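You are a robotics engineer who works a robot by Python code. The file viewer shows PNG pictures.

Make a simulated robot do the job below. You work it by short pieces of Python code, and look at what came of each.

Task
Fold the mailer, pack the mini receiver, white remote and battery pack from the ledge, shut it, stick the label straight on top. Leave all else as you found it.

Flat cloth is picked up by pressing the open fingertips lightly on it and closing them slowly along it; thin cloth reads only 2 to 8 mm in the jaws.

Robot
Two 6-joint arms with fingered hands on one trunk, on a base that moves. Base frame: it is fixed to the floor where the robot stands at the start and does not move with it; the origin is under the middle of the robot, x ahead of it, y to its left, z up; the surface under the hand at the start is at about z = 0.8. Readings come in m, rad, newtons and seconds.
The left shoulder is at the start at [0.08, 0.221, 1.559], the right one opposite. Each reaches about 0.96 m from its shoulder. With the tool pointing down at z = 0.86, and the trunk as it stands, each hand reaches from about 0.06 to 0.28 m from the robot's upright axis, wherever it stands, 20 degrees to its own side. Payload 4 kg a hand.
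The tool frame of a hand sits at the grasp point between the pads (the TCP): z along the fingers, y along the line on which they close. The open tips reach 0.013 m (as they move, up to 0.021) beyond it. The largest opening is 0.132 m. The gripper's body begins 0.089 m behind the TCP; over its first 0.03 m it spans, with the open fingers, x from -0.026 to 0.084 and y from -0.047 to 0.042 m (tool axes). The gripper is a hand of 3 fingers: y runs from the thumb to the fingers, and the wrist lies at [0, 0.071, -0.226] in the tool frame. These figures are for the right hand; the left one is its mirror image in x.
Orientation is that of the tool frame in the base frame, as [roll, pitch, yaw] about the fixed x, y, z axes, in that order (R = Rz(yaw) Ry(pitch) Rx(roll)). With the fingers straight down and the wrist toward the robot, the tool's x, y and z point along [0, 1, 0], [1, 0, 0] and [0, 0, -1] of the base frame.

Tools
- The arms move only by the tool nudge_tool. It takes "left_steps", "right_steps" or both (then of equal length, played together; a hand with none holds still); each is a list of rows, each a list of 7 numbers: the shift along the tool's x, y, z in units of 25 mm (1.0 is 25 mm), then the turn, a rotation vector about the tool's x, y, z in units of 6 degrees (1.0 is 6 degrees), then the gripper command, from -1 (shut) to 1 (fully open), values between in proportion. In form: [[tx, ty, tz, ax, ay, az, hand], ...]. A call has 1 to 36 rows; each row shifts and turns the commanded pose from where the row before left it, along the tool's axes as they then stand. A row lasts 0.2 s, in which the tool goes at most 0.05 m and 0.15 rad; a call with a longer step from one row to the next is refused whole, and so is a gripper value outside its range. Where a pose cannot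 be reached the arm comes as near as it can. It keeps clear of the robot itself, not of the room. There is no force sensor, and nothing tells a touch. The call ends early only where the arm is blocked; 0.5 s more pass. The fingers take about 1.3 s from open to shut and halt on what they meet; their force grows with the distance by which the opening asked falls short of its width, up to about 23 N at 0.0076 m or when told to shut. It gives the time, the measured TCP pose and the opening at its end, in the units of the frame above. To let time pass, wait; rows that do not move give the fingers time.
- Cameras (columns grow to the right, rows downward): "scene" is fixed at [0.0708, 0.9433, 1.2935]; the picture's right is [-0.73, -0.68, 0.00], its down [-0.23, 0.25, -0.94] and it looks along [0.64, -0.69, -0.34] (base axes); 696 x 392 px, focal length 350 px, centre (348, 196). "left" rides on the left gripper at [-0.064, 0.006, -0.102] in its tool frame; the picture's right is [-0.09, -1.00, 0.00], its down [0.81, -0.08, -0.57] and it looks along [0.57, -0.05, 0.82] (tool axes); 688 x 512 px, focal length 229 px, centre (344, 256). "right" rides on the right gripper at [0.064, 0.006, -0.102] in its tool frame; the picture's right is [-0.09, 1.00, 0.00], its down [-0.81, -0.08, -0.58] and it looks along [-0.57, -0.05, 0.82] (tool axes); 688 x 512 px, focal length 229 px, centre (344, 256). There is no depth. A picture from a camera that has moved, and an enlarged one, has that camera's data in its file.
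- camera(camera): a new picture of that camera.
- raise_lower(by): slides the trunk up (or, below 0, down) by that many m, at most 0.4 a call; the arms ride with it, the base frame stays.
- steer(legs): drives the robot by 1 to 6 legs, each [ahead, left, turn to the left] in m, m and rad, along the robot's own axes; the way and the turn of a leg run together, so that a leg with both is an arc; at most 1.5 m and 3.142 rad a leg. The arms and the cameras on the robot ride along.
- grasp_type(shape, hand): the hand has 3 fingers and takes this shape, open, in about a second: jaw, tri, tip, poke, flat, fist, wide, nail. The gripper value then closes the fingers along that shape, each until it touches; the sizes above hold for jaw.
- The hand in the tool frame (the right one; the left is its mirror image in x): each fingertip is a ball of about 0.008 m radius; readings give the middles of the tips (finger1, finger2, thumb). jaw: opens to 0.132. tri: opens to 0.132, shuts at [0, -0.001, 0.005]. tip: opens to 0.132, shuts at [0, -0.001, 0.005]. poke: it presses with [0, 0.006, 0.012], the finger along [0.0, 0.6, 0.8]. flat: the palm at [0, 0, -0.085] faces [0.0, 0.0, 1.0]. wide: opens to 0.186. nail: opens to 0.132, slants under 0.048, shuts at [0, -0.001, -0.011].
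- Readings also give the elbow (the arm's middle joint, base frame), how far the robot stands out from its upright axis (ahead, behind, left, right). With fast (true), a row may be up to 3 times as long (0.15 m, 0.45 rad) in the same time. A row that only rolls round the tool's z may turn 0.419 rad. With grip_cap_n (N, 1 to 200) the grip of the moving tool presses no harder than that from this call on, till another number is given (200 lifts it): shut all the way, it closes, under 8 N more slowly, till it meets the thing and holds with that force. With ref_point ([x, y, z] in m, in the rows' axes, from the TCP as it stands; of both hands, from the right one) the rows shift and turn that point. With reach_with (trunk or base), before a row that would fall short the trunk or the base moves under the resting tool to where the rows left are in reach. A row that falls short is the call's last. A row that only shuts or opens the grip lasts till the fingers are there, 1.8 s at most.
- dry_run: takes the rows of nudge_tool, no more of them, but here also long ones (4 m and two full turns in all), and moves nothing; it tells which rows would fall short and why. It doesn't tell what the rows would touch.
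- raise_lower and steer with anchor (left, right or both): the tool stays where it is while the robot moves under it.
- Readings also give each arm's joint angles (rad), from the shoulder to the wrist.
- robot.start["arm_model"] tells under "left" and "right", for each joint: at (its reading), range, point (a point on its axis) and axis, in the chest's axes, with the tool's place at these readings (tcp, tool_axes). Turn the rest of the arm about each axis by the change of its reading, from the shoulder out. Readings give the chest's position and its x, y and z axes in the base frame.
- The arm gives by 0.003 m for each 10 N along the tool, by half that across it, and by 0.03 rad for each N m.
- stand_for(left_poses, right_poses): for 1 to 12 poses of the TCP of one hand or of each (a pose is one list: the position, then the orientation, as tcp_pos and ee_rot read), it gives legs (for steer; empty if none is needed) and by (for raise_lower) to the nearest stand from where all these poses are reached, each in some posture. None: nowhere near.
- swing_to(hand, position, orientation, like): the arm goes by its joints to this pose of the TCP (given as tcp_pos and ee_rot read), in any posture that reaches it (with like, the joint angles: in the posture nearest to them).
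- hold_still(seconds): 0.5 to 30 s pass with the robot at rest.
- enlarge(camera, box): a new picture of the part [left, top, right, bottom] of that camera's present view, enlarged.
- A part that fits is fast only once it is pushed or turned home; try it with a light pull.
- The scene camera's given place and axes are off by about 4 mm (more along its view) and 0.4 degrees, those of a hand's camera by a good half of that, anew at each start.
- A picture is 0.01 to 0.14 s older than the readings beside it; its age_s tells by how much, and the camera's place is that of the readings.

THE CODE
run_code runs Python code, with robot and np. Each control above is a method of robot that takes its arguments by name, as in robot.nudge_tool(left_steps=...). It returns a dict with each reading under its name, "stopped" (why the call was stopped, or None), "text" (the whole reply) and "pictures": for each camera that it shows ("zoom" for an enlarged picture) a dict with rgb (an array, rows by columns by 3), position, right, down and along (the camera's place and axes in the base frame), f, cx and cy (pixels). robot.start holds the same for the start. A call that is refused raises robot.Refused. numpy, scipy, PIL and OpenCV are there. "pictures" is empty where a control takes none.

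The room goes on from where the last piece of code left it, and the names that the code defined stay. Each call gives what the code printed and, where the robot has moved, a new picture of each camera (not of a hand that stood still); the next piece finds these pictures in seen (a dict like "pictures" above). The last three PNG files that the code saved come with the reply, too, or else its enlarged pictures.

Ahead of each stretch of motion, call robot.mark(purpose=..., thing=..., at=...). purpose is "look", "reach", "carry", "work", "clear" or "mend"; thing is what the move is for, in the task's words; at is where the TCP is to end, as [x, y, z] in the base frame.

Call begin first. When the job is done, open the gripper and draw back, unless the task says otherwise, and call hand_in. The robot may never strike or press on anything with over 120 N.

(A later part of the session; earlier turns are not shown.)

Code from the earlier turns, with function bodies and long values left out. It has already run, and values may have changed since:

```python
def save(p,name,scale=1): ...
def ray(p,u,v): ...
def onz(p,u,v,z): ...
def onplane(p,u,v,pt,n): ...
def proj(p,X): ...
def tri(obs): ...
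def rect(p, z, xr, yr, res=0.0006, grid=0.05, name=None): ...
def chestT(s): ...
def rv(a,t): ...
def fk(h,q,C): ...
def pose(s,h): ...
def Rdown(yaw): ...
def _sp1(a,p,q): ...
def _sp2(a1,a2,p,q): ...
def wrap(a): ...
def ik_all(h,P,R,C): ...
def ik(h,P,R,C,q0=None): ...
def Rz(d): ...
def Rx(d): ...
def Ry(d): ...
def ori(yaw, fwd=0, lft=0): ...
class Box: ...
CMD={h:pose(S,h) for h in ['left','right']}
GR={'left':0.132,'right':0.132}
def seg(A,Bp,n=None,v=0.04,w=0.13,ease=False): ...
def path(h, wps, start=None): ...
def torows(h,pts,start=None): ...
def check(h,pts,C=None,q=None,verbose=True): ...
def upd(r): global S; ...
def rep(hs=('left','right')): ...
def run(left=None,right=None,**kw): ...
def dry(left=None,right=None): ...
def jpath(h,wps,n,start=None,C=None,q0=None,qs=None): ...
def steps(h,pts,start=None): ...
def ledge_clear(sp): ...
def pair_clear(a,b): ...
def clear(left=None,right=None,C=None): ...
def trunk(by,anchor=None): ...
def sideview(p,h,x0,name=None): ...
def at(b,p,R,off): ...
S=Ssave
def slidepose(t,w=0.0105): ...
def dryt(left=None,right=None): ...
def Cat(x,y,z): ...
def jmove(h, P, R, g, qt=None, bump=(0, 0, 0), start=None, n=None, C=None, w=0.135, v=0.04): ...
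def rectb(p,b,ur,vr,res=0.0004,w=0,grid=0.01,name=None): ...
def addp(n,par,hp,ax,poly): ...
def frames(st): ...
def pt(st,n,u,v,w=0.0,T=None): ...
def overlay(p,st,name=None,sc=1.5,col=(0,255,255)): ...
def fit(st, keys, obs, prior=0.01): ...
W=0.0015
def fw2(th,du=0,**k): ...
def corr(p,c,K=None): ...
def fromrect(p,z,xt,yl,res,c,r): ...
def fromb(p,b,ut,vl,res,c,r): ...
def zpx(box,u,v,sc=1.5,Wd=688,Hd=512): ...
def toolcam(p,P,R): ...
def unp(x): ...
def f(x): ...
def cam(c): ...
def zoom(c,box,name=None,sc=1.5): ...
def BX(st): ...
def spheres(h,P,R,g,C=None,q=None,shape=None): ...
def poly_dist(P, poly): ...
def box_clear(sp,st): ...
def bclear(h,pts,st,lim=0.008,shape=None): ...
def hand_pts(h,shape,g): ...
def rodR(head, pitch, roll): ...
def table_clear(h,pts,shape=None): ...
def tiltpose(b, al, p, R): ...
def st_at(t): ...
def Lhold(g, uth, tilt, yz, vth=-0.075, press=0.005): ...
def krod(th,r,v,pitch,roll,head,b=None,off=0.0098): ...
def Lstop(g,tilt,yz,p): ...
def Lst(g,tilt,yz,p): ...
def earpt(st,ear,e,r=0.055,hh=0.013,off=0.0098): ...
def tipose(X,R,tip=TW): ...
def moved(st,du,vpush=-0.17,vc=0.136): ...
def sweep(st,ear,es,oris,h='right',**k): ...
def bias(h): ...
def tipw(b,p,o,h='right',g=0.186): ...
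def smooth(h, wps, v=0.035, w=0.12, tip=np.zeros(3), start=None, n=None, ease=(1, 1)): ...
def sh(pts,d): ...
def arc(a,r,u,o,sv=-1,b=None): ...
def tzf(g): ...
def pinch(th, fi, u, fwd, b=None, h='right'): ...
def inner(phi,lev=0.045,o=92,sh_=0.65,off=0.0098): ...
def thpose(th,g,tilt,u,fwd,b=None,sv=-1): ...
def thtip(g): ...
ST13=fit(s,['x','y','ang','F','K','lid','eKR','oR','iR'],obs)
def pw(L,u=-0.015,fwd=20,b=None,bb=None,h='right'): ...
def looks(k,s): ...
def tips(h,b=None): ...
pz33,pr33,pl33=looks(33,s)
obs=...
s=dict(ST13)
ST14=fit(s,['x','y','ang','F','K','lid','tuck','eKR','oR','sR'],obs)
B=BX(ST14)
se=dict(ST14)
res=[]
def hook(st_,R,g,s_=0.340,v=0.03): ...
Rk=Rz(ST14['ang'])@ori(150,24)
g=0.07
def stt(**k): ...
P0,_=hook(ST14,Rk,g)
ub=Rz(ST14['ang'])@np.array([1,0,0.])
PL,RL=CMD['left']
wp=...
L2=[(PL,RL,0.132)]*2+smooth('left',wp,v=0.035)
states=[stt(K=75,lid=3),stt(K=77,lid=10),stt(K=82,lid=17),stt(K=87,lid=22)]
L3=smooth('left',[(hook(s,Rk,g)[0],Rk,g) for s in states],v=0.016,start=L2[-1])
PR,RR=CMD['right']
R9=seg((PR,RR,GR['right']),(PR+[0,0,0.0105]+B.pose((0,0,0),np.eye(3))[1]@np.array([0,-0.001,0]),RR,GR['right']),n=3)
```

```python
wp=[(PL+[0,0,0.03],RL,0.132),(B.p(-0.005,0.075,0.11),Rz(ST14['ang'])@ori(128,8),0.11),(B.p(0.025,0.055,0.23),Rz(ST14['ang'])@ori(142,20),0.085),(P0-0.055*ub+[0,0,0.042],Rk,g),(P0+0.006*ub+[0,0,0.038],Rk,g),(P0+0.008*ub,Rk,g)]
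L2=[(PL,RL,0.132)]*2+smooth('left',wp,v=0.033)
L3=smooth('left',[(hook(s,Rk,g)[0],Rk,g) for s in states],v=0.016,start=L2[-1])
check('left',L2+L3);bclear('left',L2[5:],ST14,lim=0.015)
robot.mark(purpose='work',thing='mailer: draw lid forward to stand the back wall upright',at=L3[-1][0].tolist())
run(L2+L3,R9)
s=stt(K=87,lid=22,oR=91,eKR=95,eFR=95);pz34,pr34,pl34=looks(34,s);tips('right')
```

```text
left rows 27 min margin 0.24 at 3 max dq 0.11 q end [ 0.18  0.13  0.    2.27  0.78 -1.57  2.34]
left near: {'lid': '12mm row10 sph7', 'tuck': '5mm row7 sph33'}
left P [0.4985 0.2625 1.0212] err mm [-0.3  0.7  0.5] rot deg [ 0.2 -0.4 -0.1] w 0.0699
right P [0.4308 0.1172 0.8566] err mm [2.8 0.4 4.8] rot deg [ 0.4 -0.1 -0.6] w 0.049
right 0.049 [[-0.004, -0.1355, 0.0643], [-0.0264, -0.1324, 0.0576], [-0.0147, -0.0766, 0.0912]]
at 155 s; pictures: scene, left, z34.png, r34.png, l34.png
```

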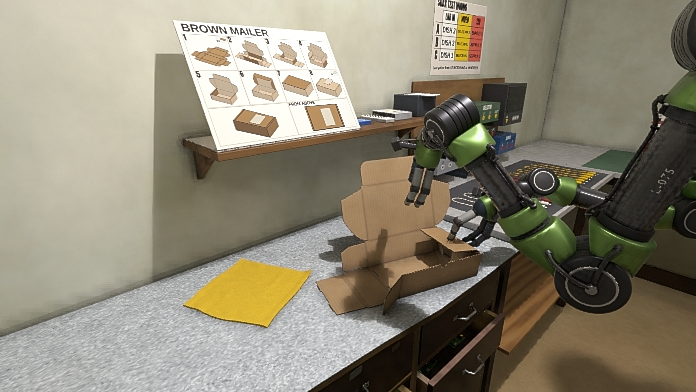

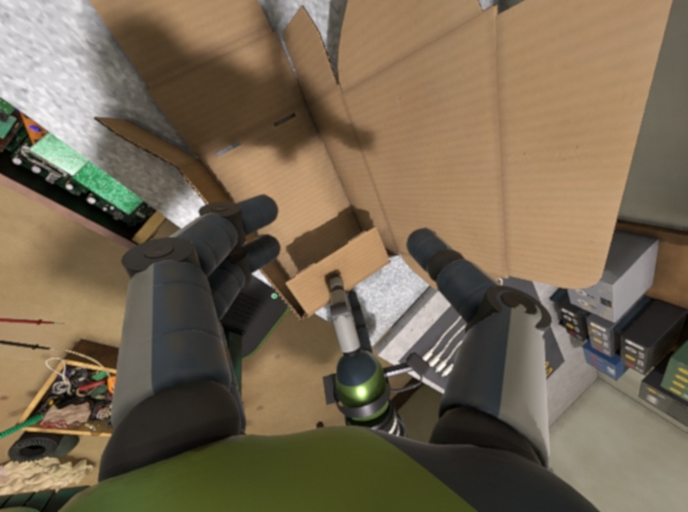

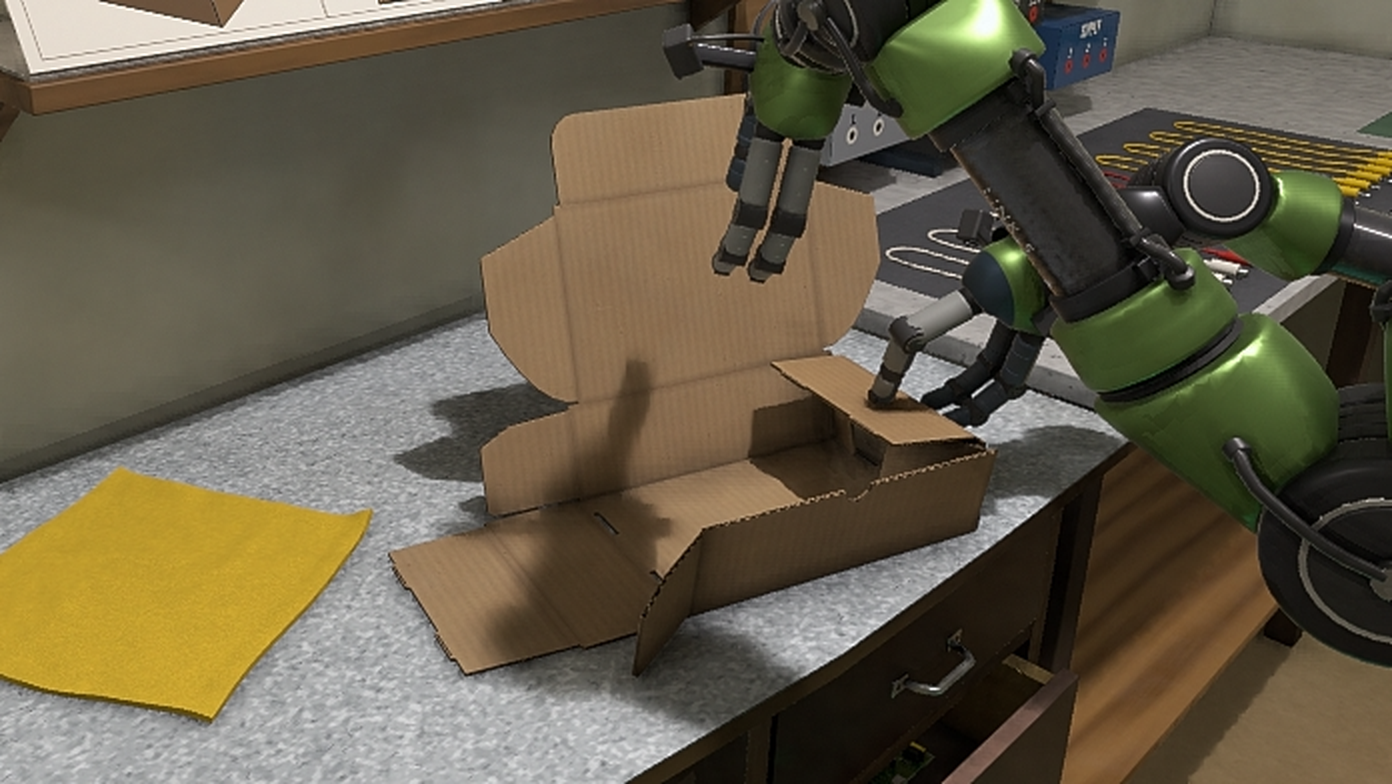

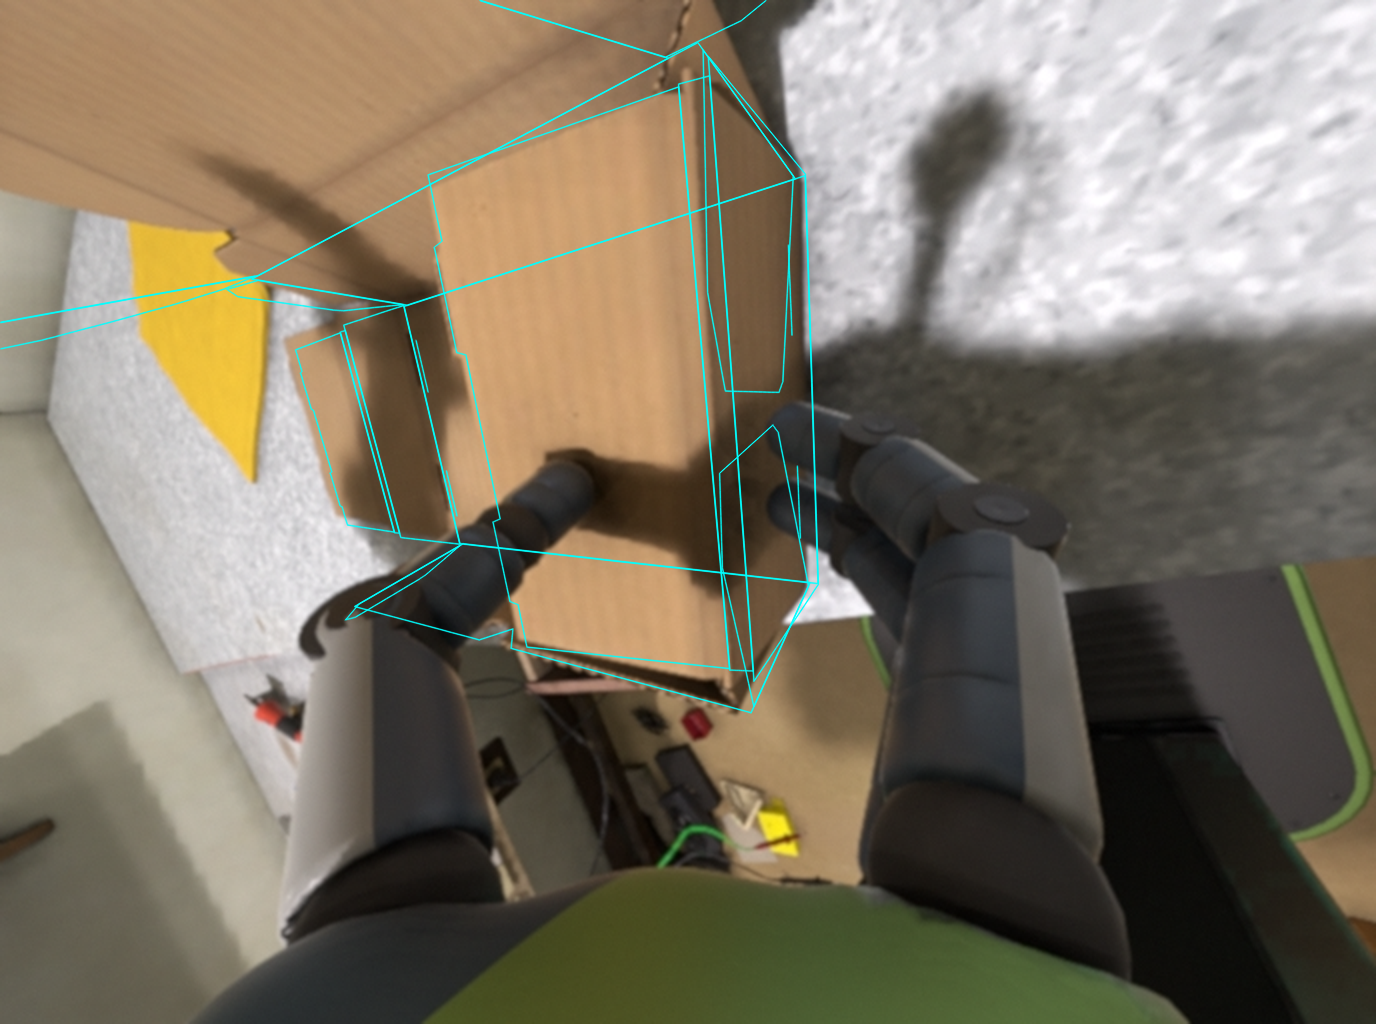

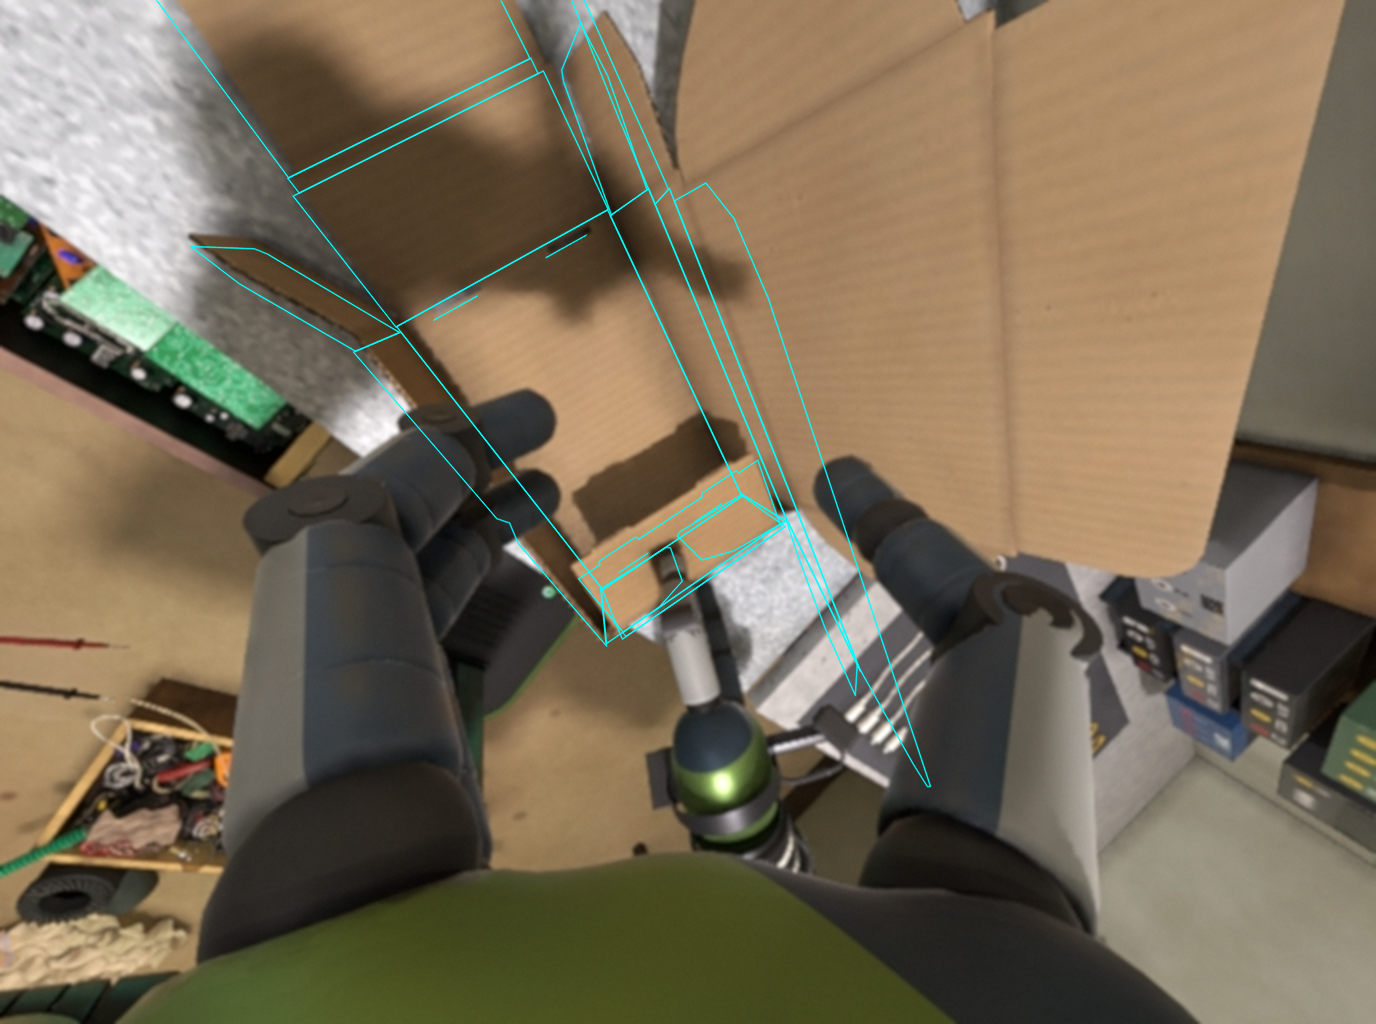

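```python
obs=[(pr34,2,'oR',(0.077,-0.196,-W),(689,68)),(pr34,2,'oR',(-0.077,-0.196,-W),(735,684)),(pr34,2,'iR',(0.071,-0.274,-W),(428,184)),(pr34,2,'iR',(-0.071,-0.274,-W),(521,642)),
(pr34,2,'oR',(-0.077,-0.123,-W),(809,586)),
(pz34,2,'eKR',(0.081,-0.191,W),(853,452)),(pz34,2,'oR',(-0.077,-0.123,-W),(977,529)),(pz34,2,'F',(-0.1495,-0.1195,0),(995,451)),
(pz34,2,'F',(-0.1495,0.1195,0),(704,529)),(pz34,2,'K',(0.1495,0.112,W),(575,402)),(pz34,2,'lid',(0.298,0.109,W),(557,205)),(pz34,2,'tuck',((0.365,0.09,W),(0.365,-0.09,W)),(680,103)),
(pl34,2,'lid',(0.298,0.109,W),(995,25)),(pl34,2,'lid',(0.298,-0.109,W),(1016,555)),(pl34,2,'tuck',((0.365,0.09,W),(0.365,-0.09,W)),(1290,220)),(pl34,2,'tuck',((0.365,0.09,W),(0.365,-0.09,W)),(1236,440)),(pl34,2,'K',(0.1495,0.112,W),(682,178)),
(pl34,2,'base',(0.056,0.1165,W),(590,229)),(pl34,2,'base',(-0.056,0.1165,W),(434,308)),(pz34,2,'iL',(0.071,0.274,W),(388,552)),(pz34,2,'iL',(-0.071,0.274,W),(466,674))]
ST15=fit(ST14,['x','y','ang','F','K','lid','tuck','eKR','oR','sR'],obs);B=BX(ST15)
overlay(pl34,ST15,'o1.png',2);overlay(pz34,ST15,'o2.png',2)
print(pt(ST14,'tuck',0.365,0.03),pt(ST15,'tuck',0.365,0.03))
tp=np.array([0,-0.0435,0.0045])
for p in (L2[-4:]+L3): print((p[0]+p[1]@tp).round(3))
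```

```text
{'x': 0.4888, 'y': 0.214, 'ang': -23.0, 'F': 80.5, 'K': 71.8, 'lid': 1.7, 'tuck': -4.4, 'eKR': 116.7, 'oR': 92.9, 'sR': 74.0} res mm [2.  1.1 0.6 2.5 0.3 0.3 0.4 0.7 1.3 3.1 3.5 0.6 2.1 3.1 0.7 1.3 3.6 1.  0.6 0.9 0.8]
[0.6391 0.183  1.0536] [0.6525 0.1771 1.0499]
[0.626 0.188 1.064]
[0.656 0.177 1.062]
[0.659 0.175 1.043]
[0.66  0.175 1.023]
[0.653 0.178 1.024]
[0.64  0.183 1.027]
[0.626 0.188 1.031]
[0.613 0.193 1.035]
[0.6   0.199 1.036]
[0.586 0.204 1.037]
[0.572 0.209 1.037]
[0.558 0.215 1.037]
[0.545 0.22  1.036]
[0.531 0.226 1.033]
[0.525 0.228 1.032]
at 155 s; pictures: o1.png, o2.png
```

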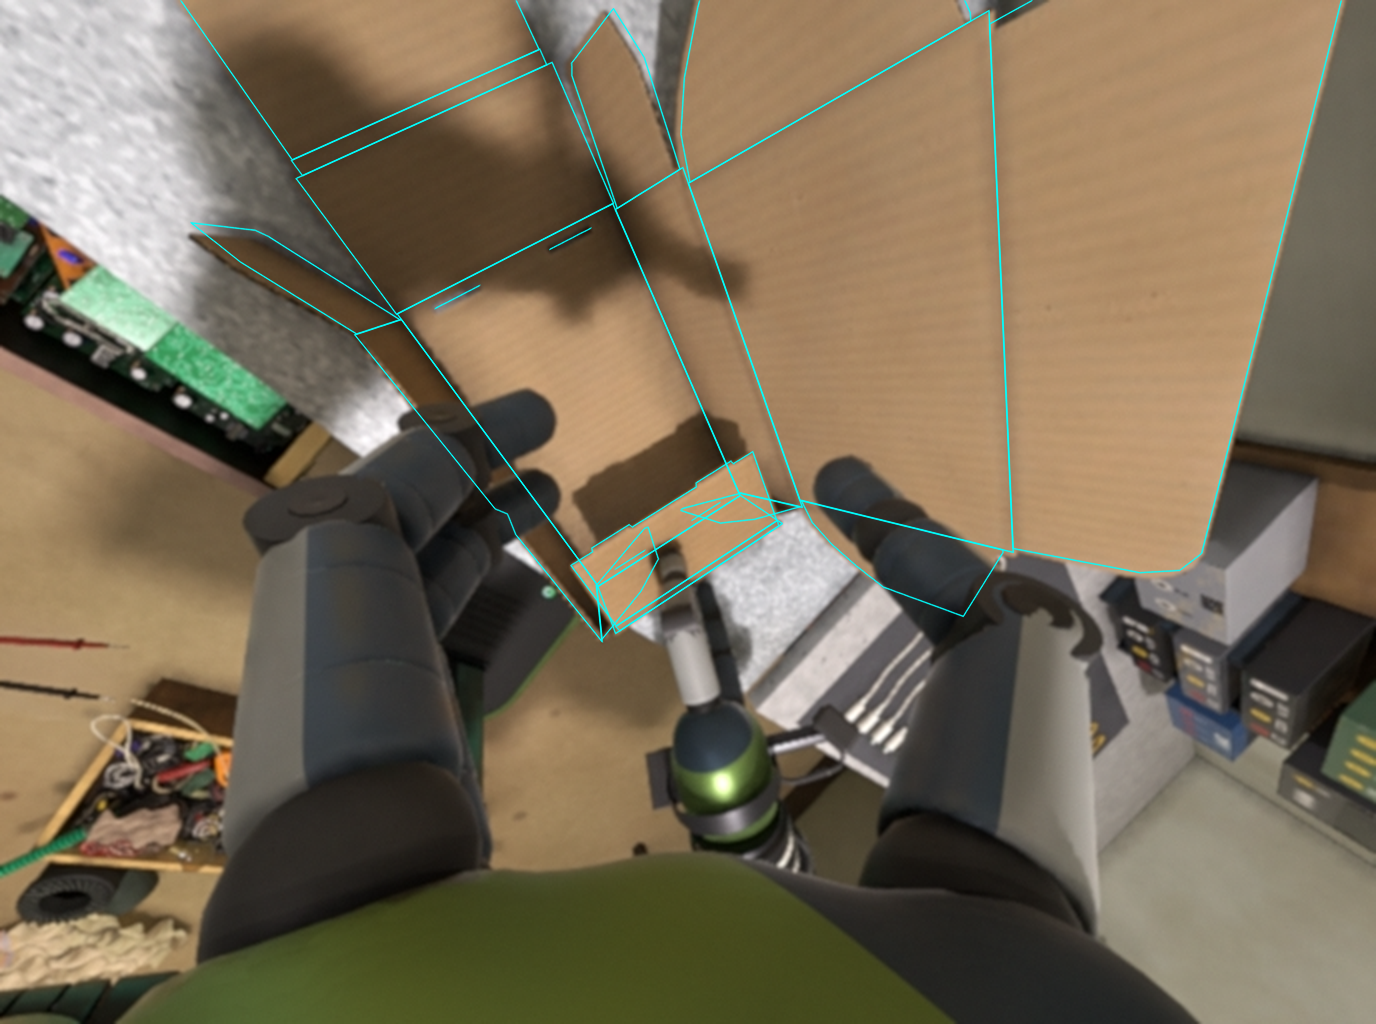

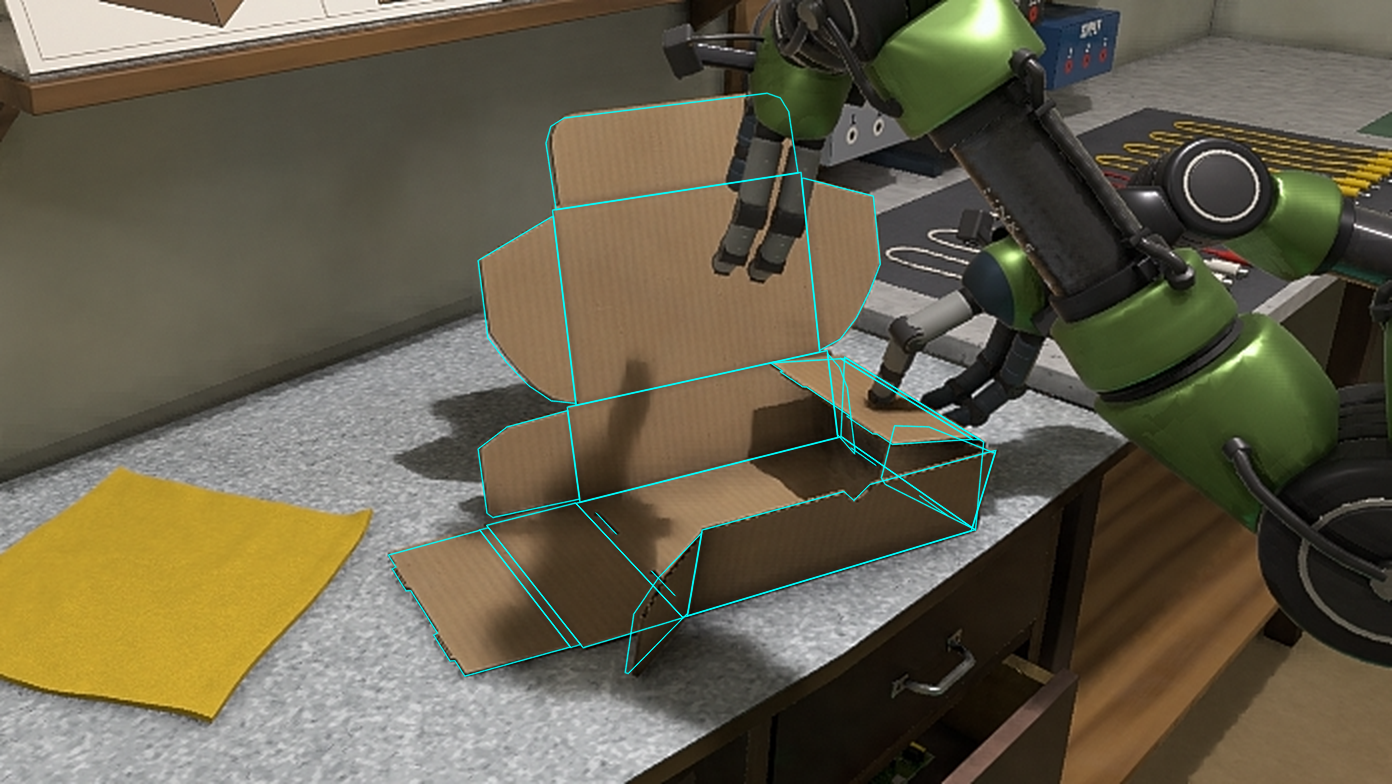

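```python
Rk=Rz(ST15['ang'])@ori(152,20);g=0.07;ub=Rz(ST15['ang'])@np.array([1,0,0.])
def stt(**k): s=dict(ST15);s.update(k);return s
P0,off=hook(ST15,Rk,g,s_=0.336);print(off)
wp=[(P0-0.06*ub+[0,0,0.044],Rk,g),(P0+0.012*ub+[0,0,0.042],Rk,g),(P0+0.012*ub+[0,0,0.012],Rk,g),(P0+0.004*ub,Rk,g)]
L2=smooth('left',wp,v=0.028)
check('left',L2);bclear('left',L2,ST15,lim=0.02);clear(L2)
robot.mark(purpose='mend',thing='mailer: hook the tuck flap again',at=L2[-1][0].tolist())
run(L2)
pz35=zoom('scene',[290,100,510,315],'z35.png',2);pl35=cam('left');overlay(pl35,ST15,'l35.png',2)
```

```text
0.02280000000000001
left rows 9 min margin 0.32 at 0 max dq 0.11 q end [ 0.    0.45  0.    1.77  0.64 -1.4   2.36]
left near: {'lid': '15mm row7 sph7', 'tuck': '4mm row8 sph28'}
clear ledgeL,ledgeR,pair,zL,zR [0.044 0.299 0.139 0.917 0.818] at [6 0 7 0 0]
left P [0.6391 0.2039 1.0064] err mm [-0.5 -0.9  0.6] rot deg [ 0.4 -0.  -0.2] w 0.0698
at 157 s; pictures: scene, left, z35.png, l35.png
```

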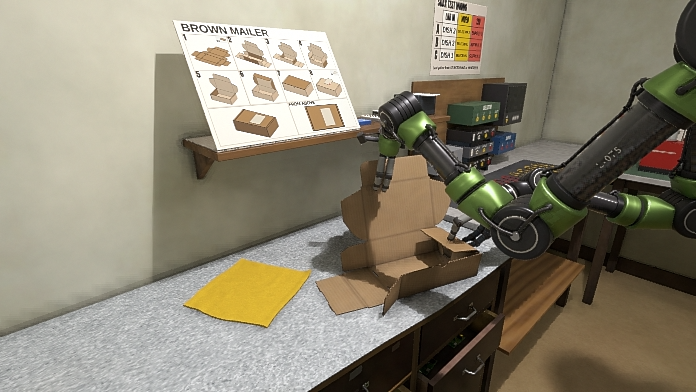

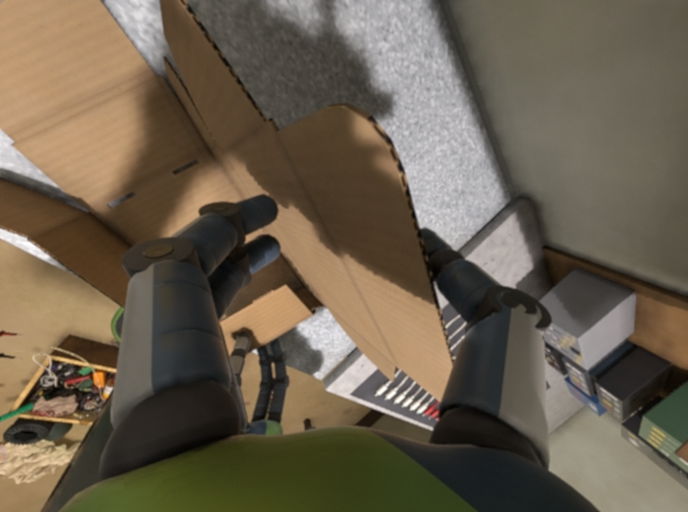

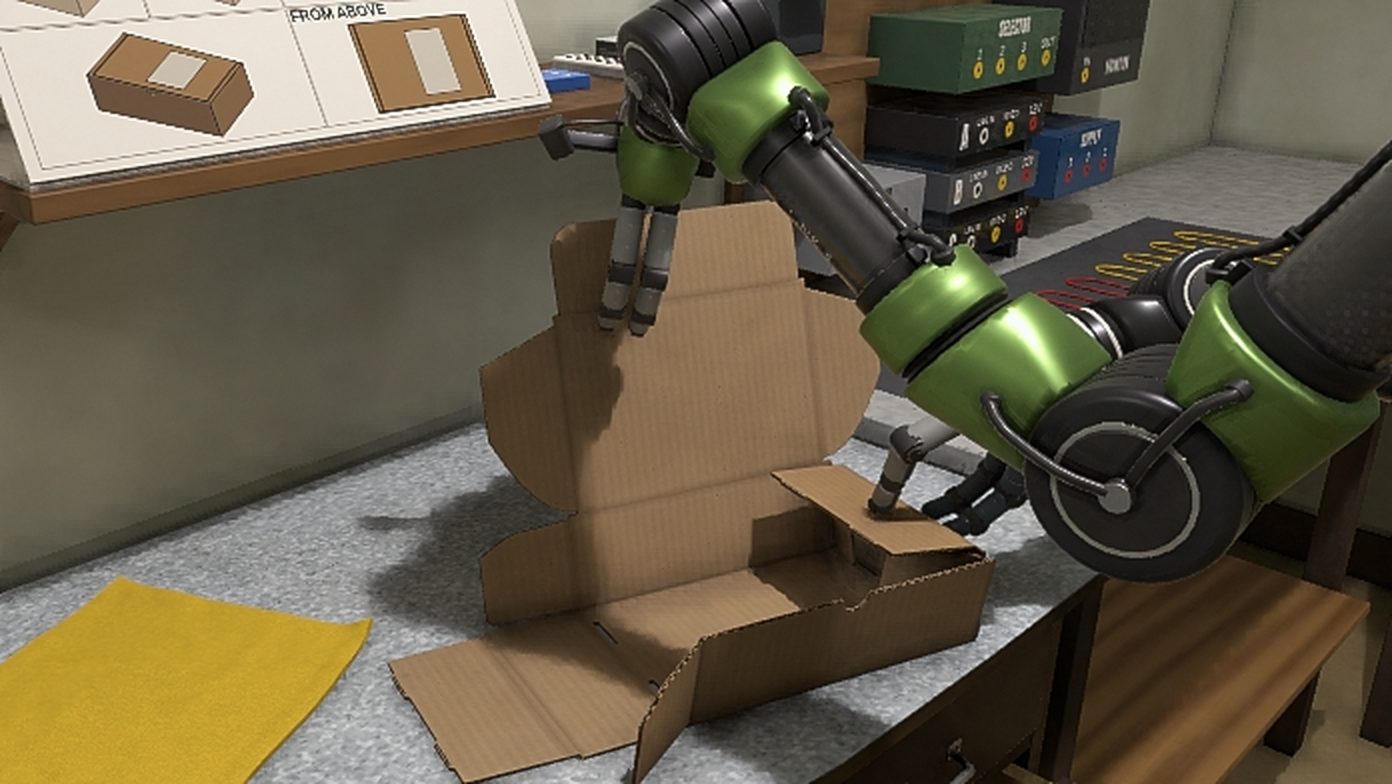

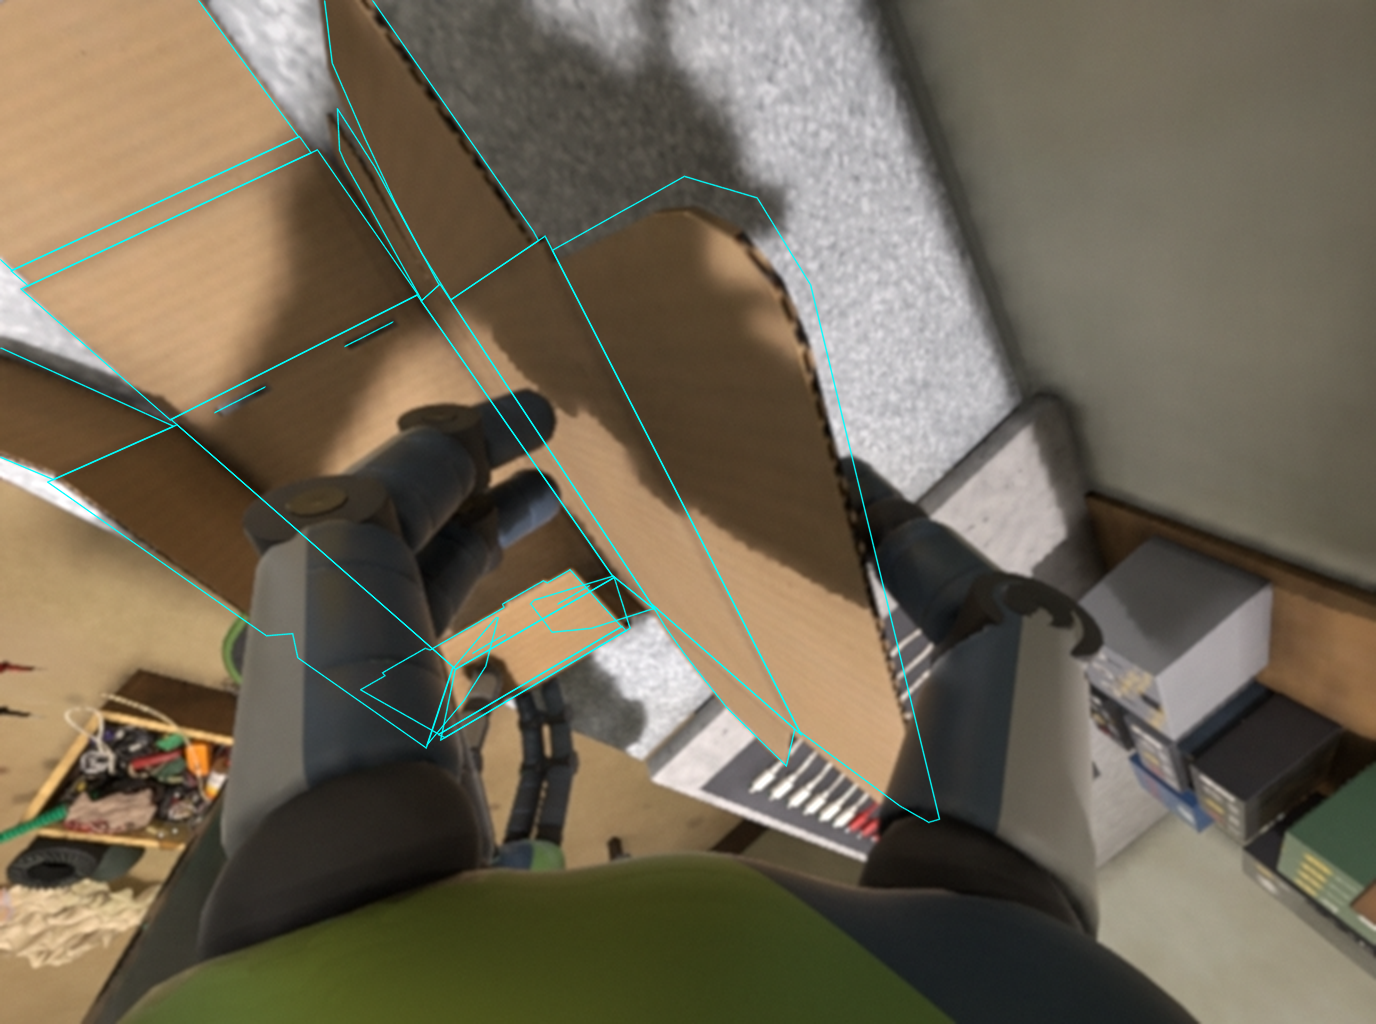

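```python
states=[stt(K=73,lid=4),stt(K=76,lid=10),stt(K=81,lid=16),stt(K=86,lid=21)]
L3=smooth('left',[(hook(s,Rk,g,s_=0.334)[0],Rk,g) for s in states],v=0.016)
check('left',L3);bclear('right',[(*pose(S,'right'),0.049)],states[-1],lim=0.02)
robot.mark(purpose='work',thing='mailer: draw lid forward to stand the back wall upright',at=L3[-1][0].tolist())
run(L3)
s=stt(K=86,lid=21,oR=91,eKR=95,eFR=95);pz36,pr36,pl36=looks(36,s);tips('right')
```

```text
left rows 10 min margin 0.35 at 9 max dq 0.06 q end [ 0.15  0.19  0.    2.22  0.74 -1.62  2.4 ]
right near: {'eFR': '19mm row0 sph25', 'dR': '9mm row0 sph4', 'oR': '8mm row0 sph16', 'sR': '13mm row0 sph7', 'iR': '1mm row0 sph33'}
left P [0.5106 0.2594 1.0174] err mm [ 0.1 -0.1 -1.3] rot deg [ 0.1 -0.3 -0.1] w 0.0703
right 0.0493 [[-0.0033, -0.1391, 0.0632], [-0.0258, -0.1367, 0.0565], [-0.0157, -0.0792, 0.0906]]
at 160 s; pictures: scene, left, z36.png, r36.png, l36.png
```

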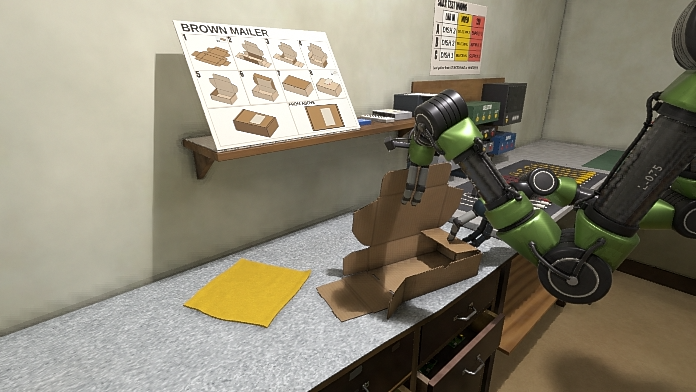

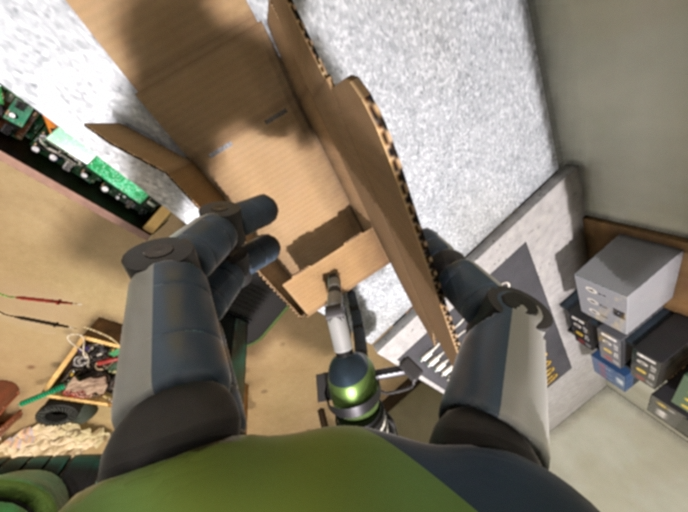

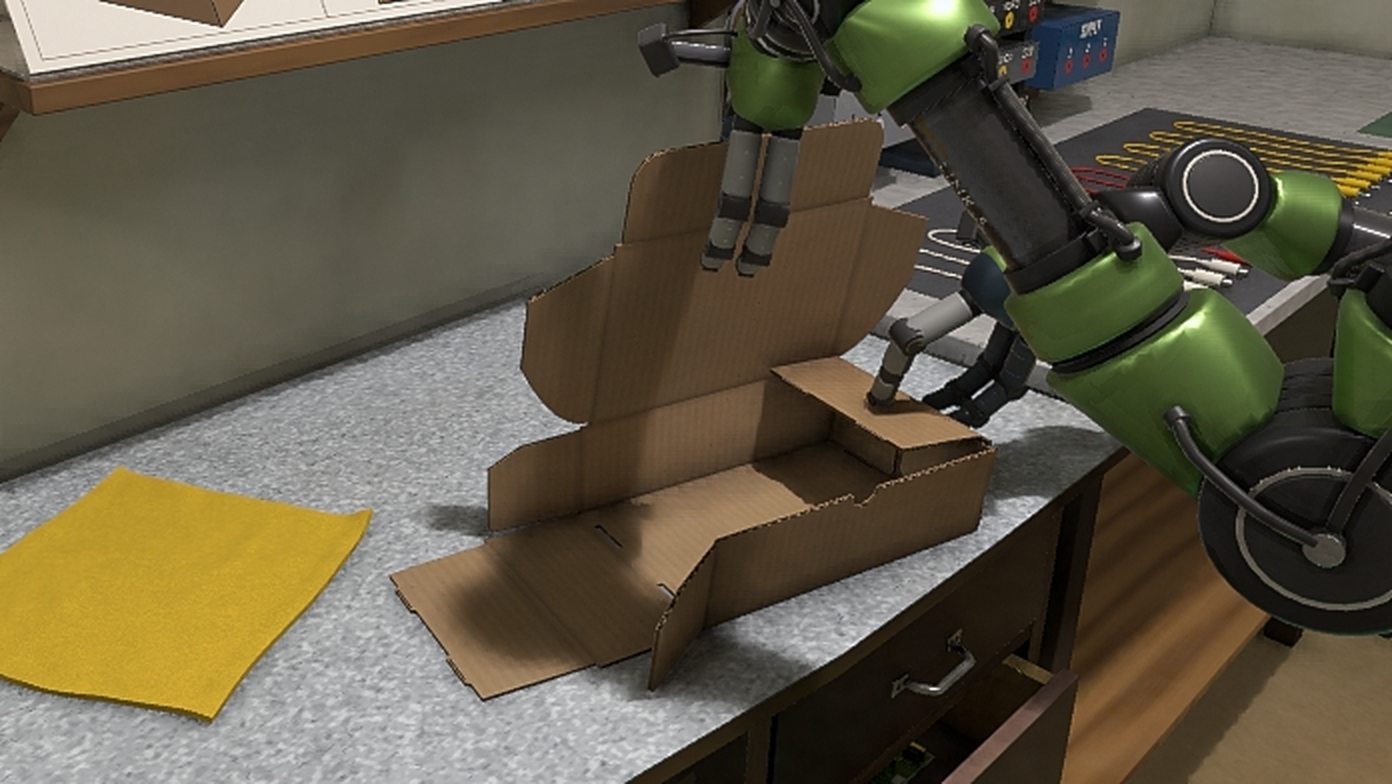

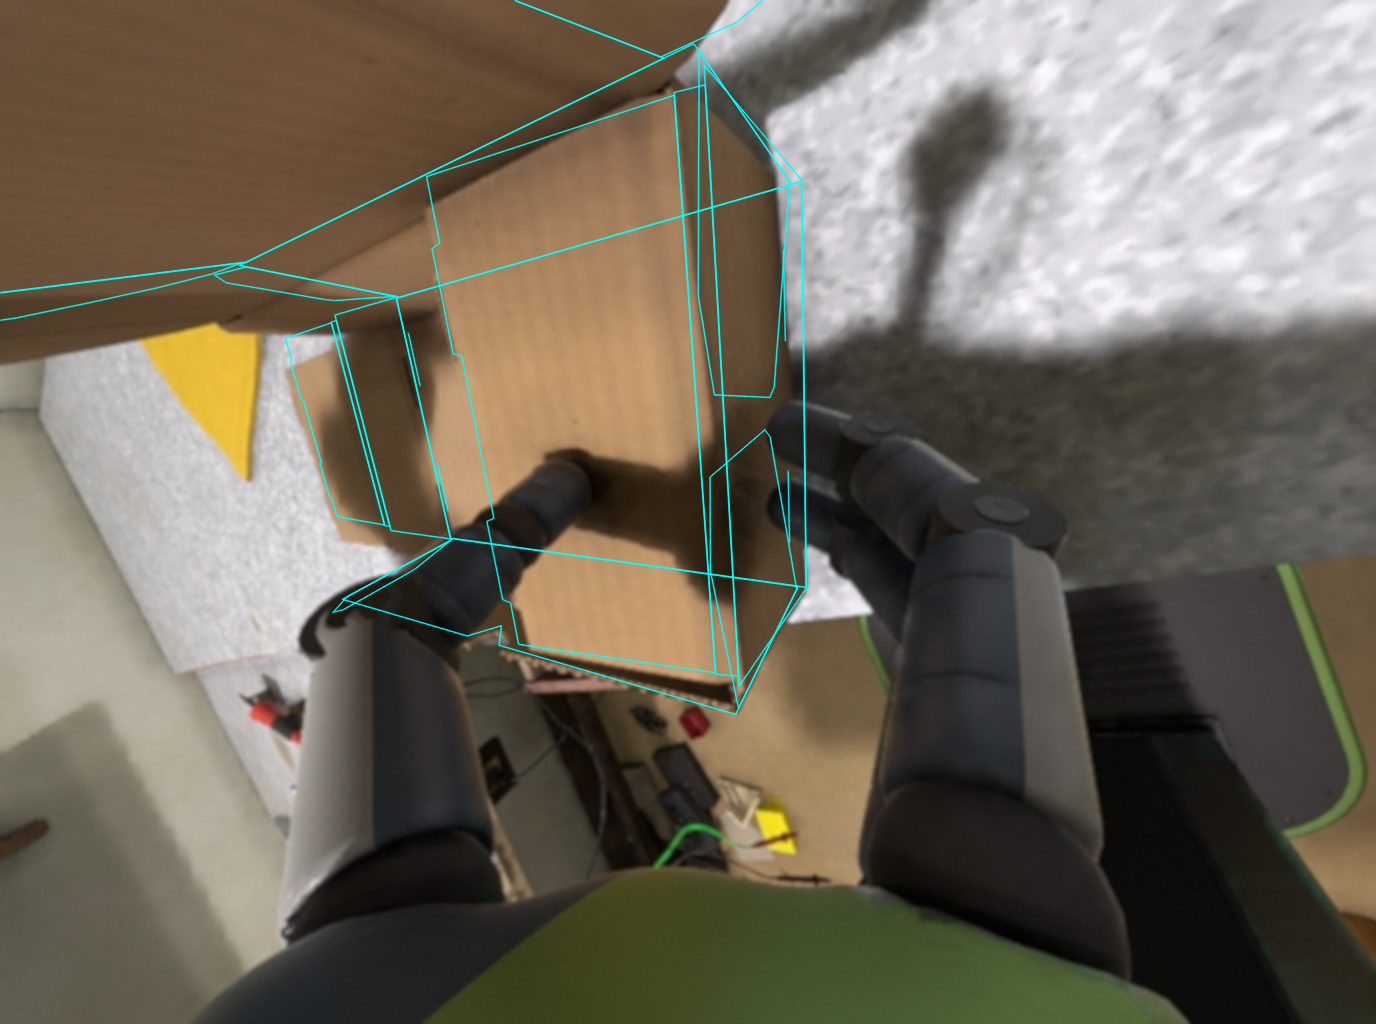

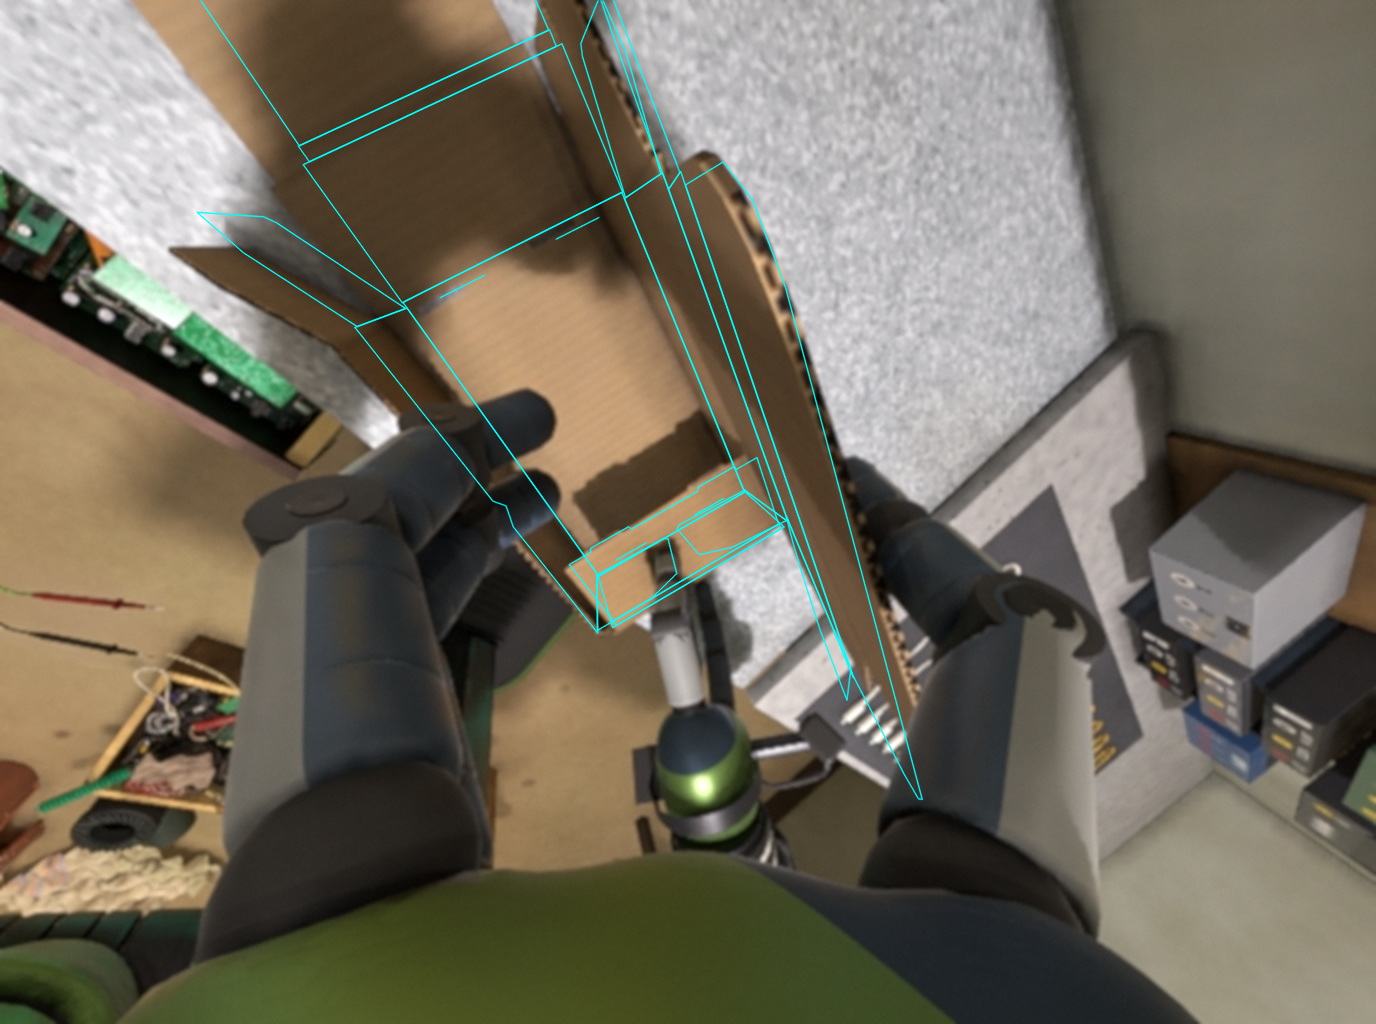

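```python
obs=[(pr36,2,'oR',(-0.077,-0.196,-W),(735,683)),(pr36,2,'iR',(0.071,-0.274,-W),(426,207)),(pr36,2,'iR',(-0.071,-0.274,-W),(520,650)),
(pr36,2,'oR',(-0.077,-0.123,-W),(803,588)),(pr36,2,'oR',((-0.077,-0.123,-W),(0.077,-0.123,-W)),(782,250)),(pr36,2,'oR',((-0.077,-0.196,-W),(0.077,-0.196,-W)),(690,250)),
(pz36,2,'eKR',(0.081,-0.191,W),(894,474)),(pz36,2,'oR',(-0.077,-0.123,-W),(979,529)),(pz36,2,'F',(-0.1495,-0.1195,0),(997,447)),
(pz36,2,'F',(-0.1495,0.1195,0),(718,539)),(pz36,2,'K',(0.1495,0.112,W),(586,423)),(pz36,2,'lid',(0.298,0.109,W),(621,244)),(pz36,2,'lid',(0.298,-0.109,W),(868,198)),(pz36,2,'tuck',((0.365,0.09,W),(0.365,-0.09,W)),(690,145)),
(pz36,2,'iR',(0.071,-0.274,-W),(772,368)),(pz36,2,'iR',(-0.071,-0.274,-W),(896,446)),(pz36,2,'eFL',(-0.079,0.192,0),(650,689)),(pz36,2,'eKL',(0.1315,0.192,W),(488,469)),
(pl36,2,'base',(0.056,0.1165,W),(573,222)),(pl36,2,'base',(-0.056,0.1165,W),(420,313)),(pz36,2,'iL',(0.071,0.274,W),(390,576)),(pz36,2,'iL',(-0.071,0.274,W),(485,699))]
s=stt(K=88,lid=21,oR=91,eKR=95,eFR=95,ang=-19)
ST16=fit(s,['x','y','ang','F','K','lid','tuck','eKR','oR','sR','eFL','eKL'],obs);B=BX(ST16);tips('right')
overlay(pr36,ST16,'o1.png',2);za=zoom('scene',[400,215,460,275],'za.png',1.5);zc=zoom('right',[290,290,410,380],'zc.png',1.5)
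```

```text
{'x': 0.4827, 'y': 0.2197, 'ang': -19.5, 'F': 82.6, 'K': 88.3, 'lid': 12.6, 'tuck': -3.0, 'eKR': 89.0, 'oR': 92.7, 'sR': 75.3, 'eFL': -27.8, 'eKL': -5.7} res mm [2.4 2.4 1.7 4.4 2.2 0.  1.7 0.1 1.  0.9 3.1 2.6 0.4 0.  4.  2.3 3.  0.2 2.5 1.8 1.1 1. ]
right 0.0493 [[-0.0042, -0.142, 0.0632], [-0.0266, -0.1382, 0.0565], [-0.013, -0.0815, 0.0906]]
at 160 s; pictures: o1.png, za.png, zc.png
```

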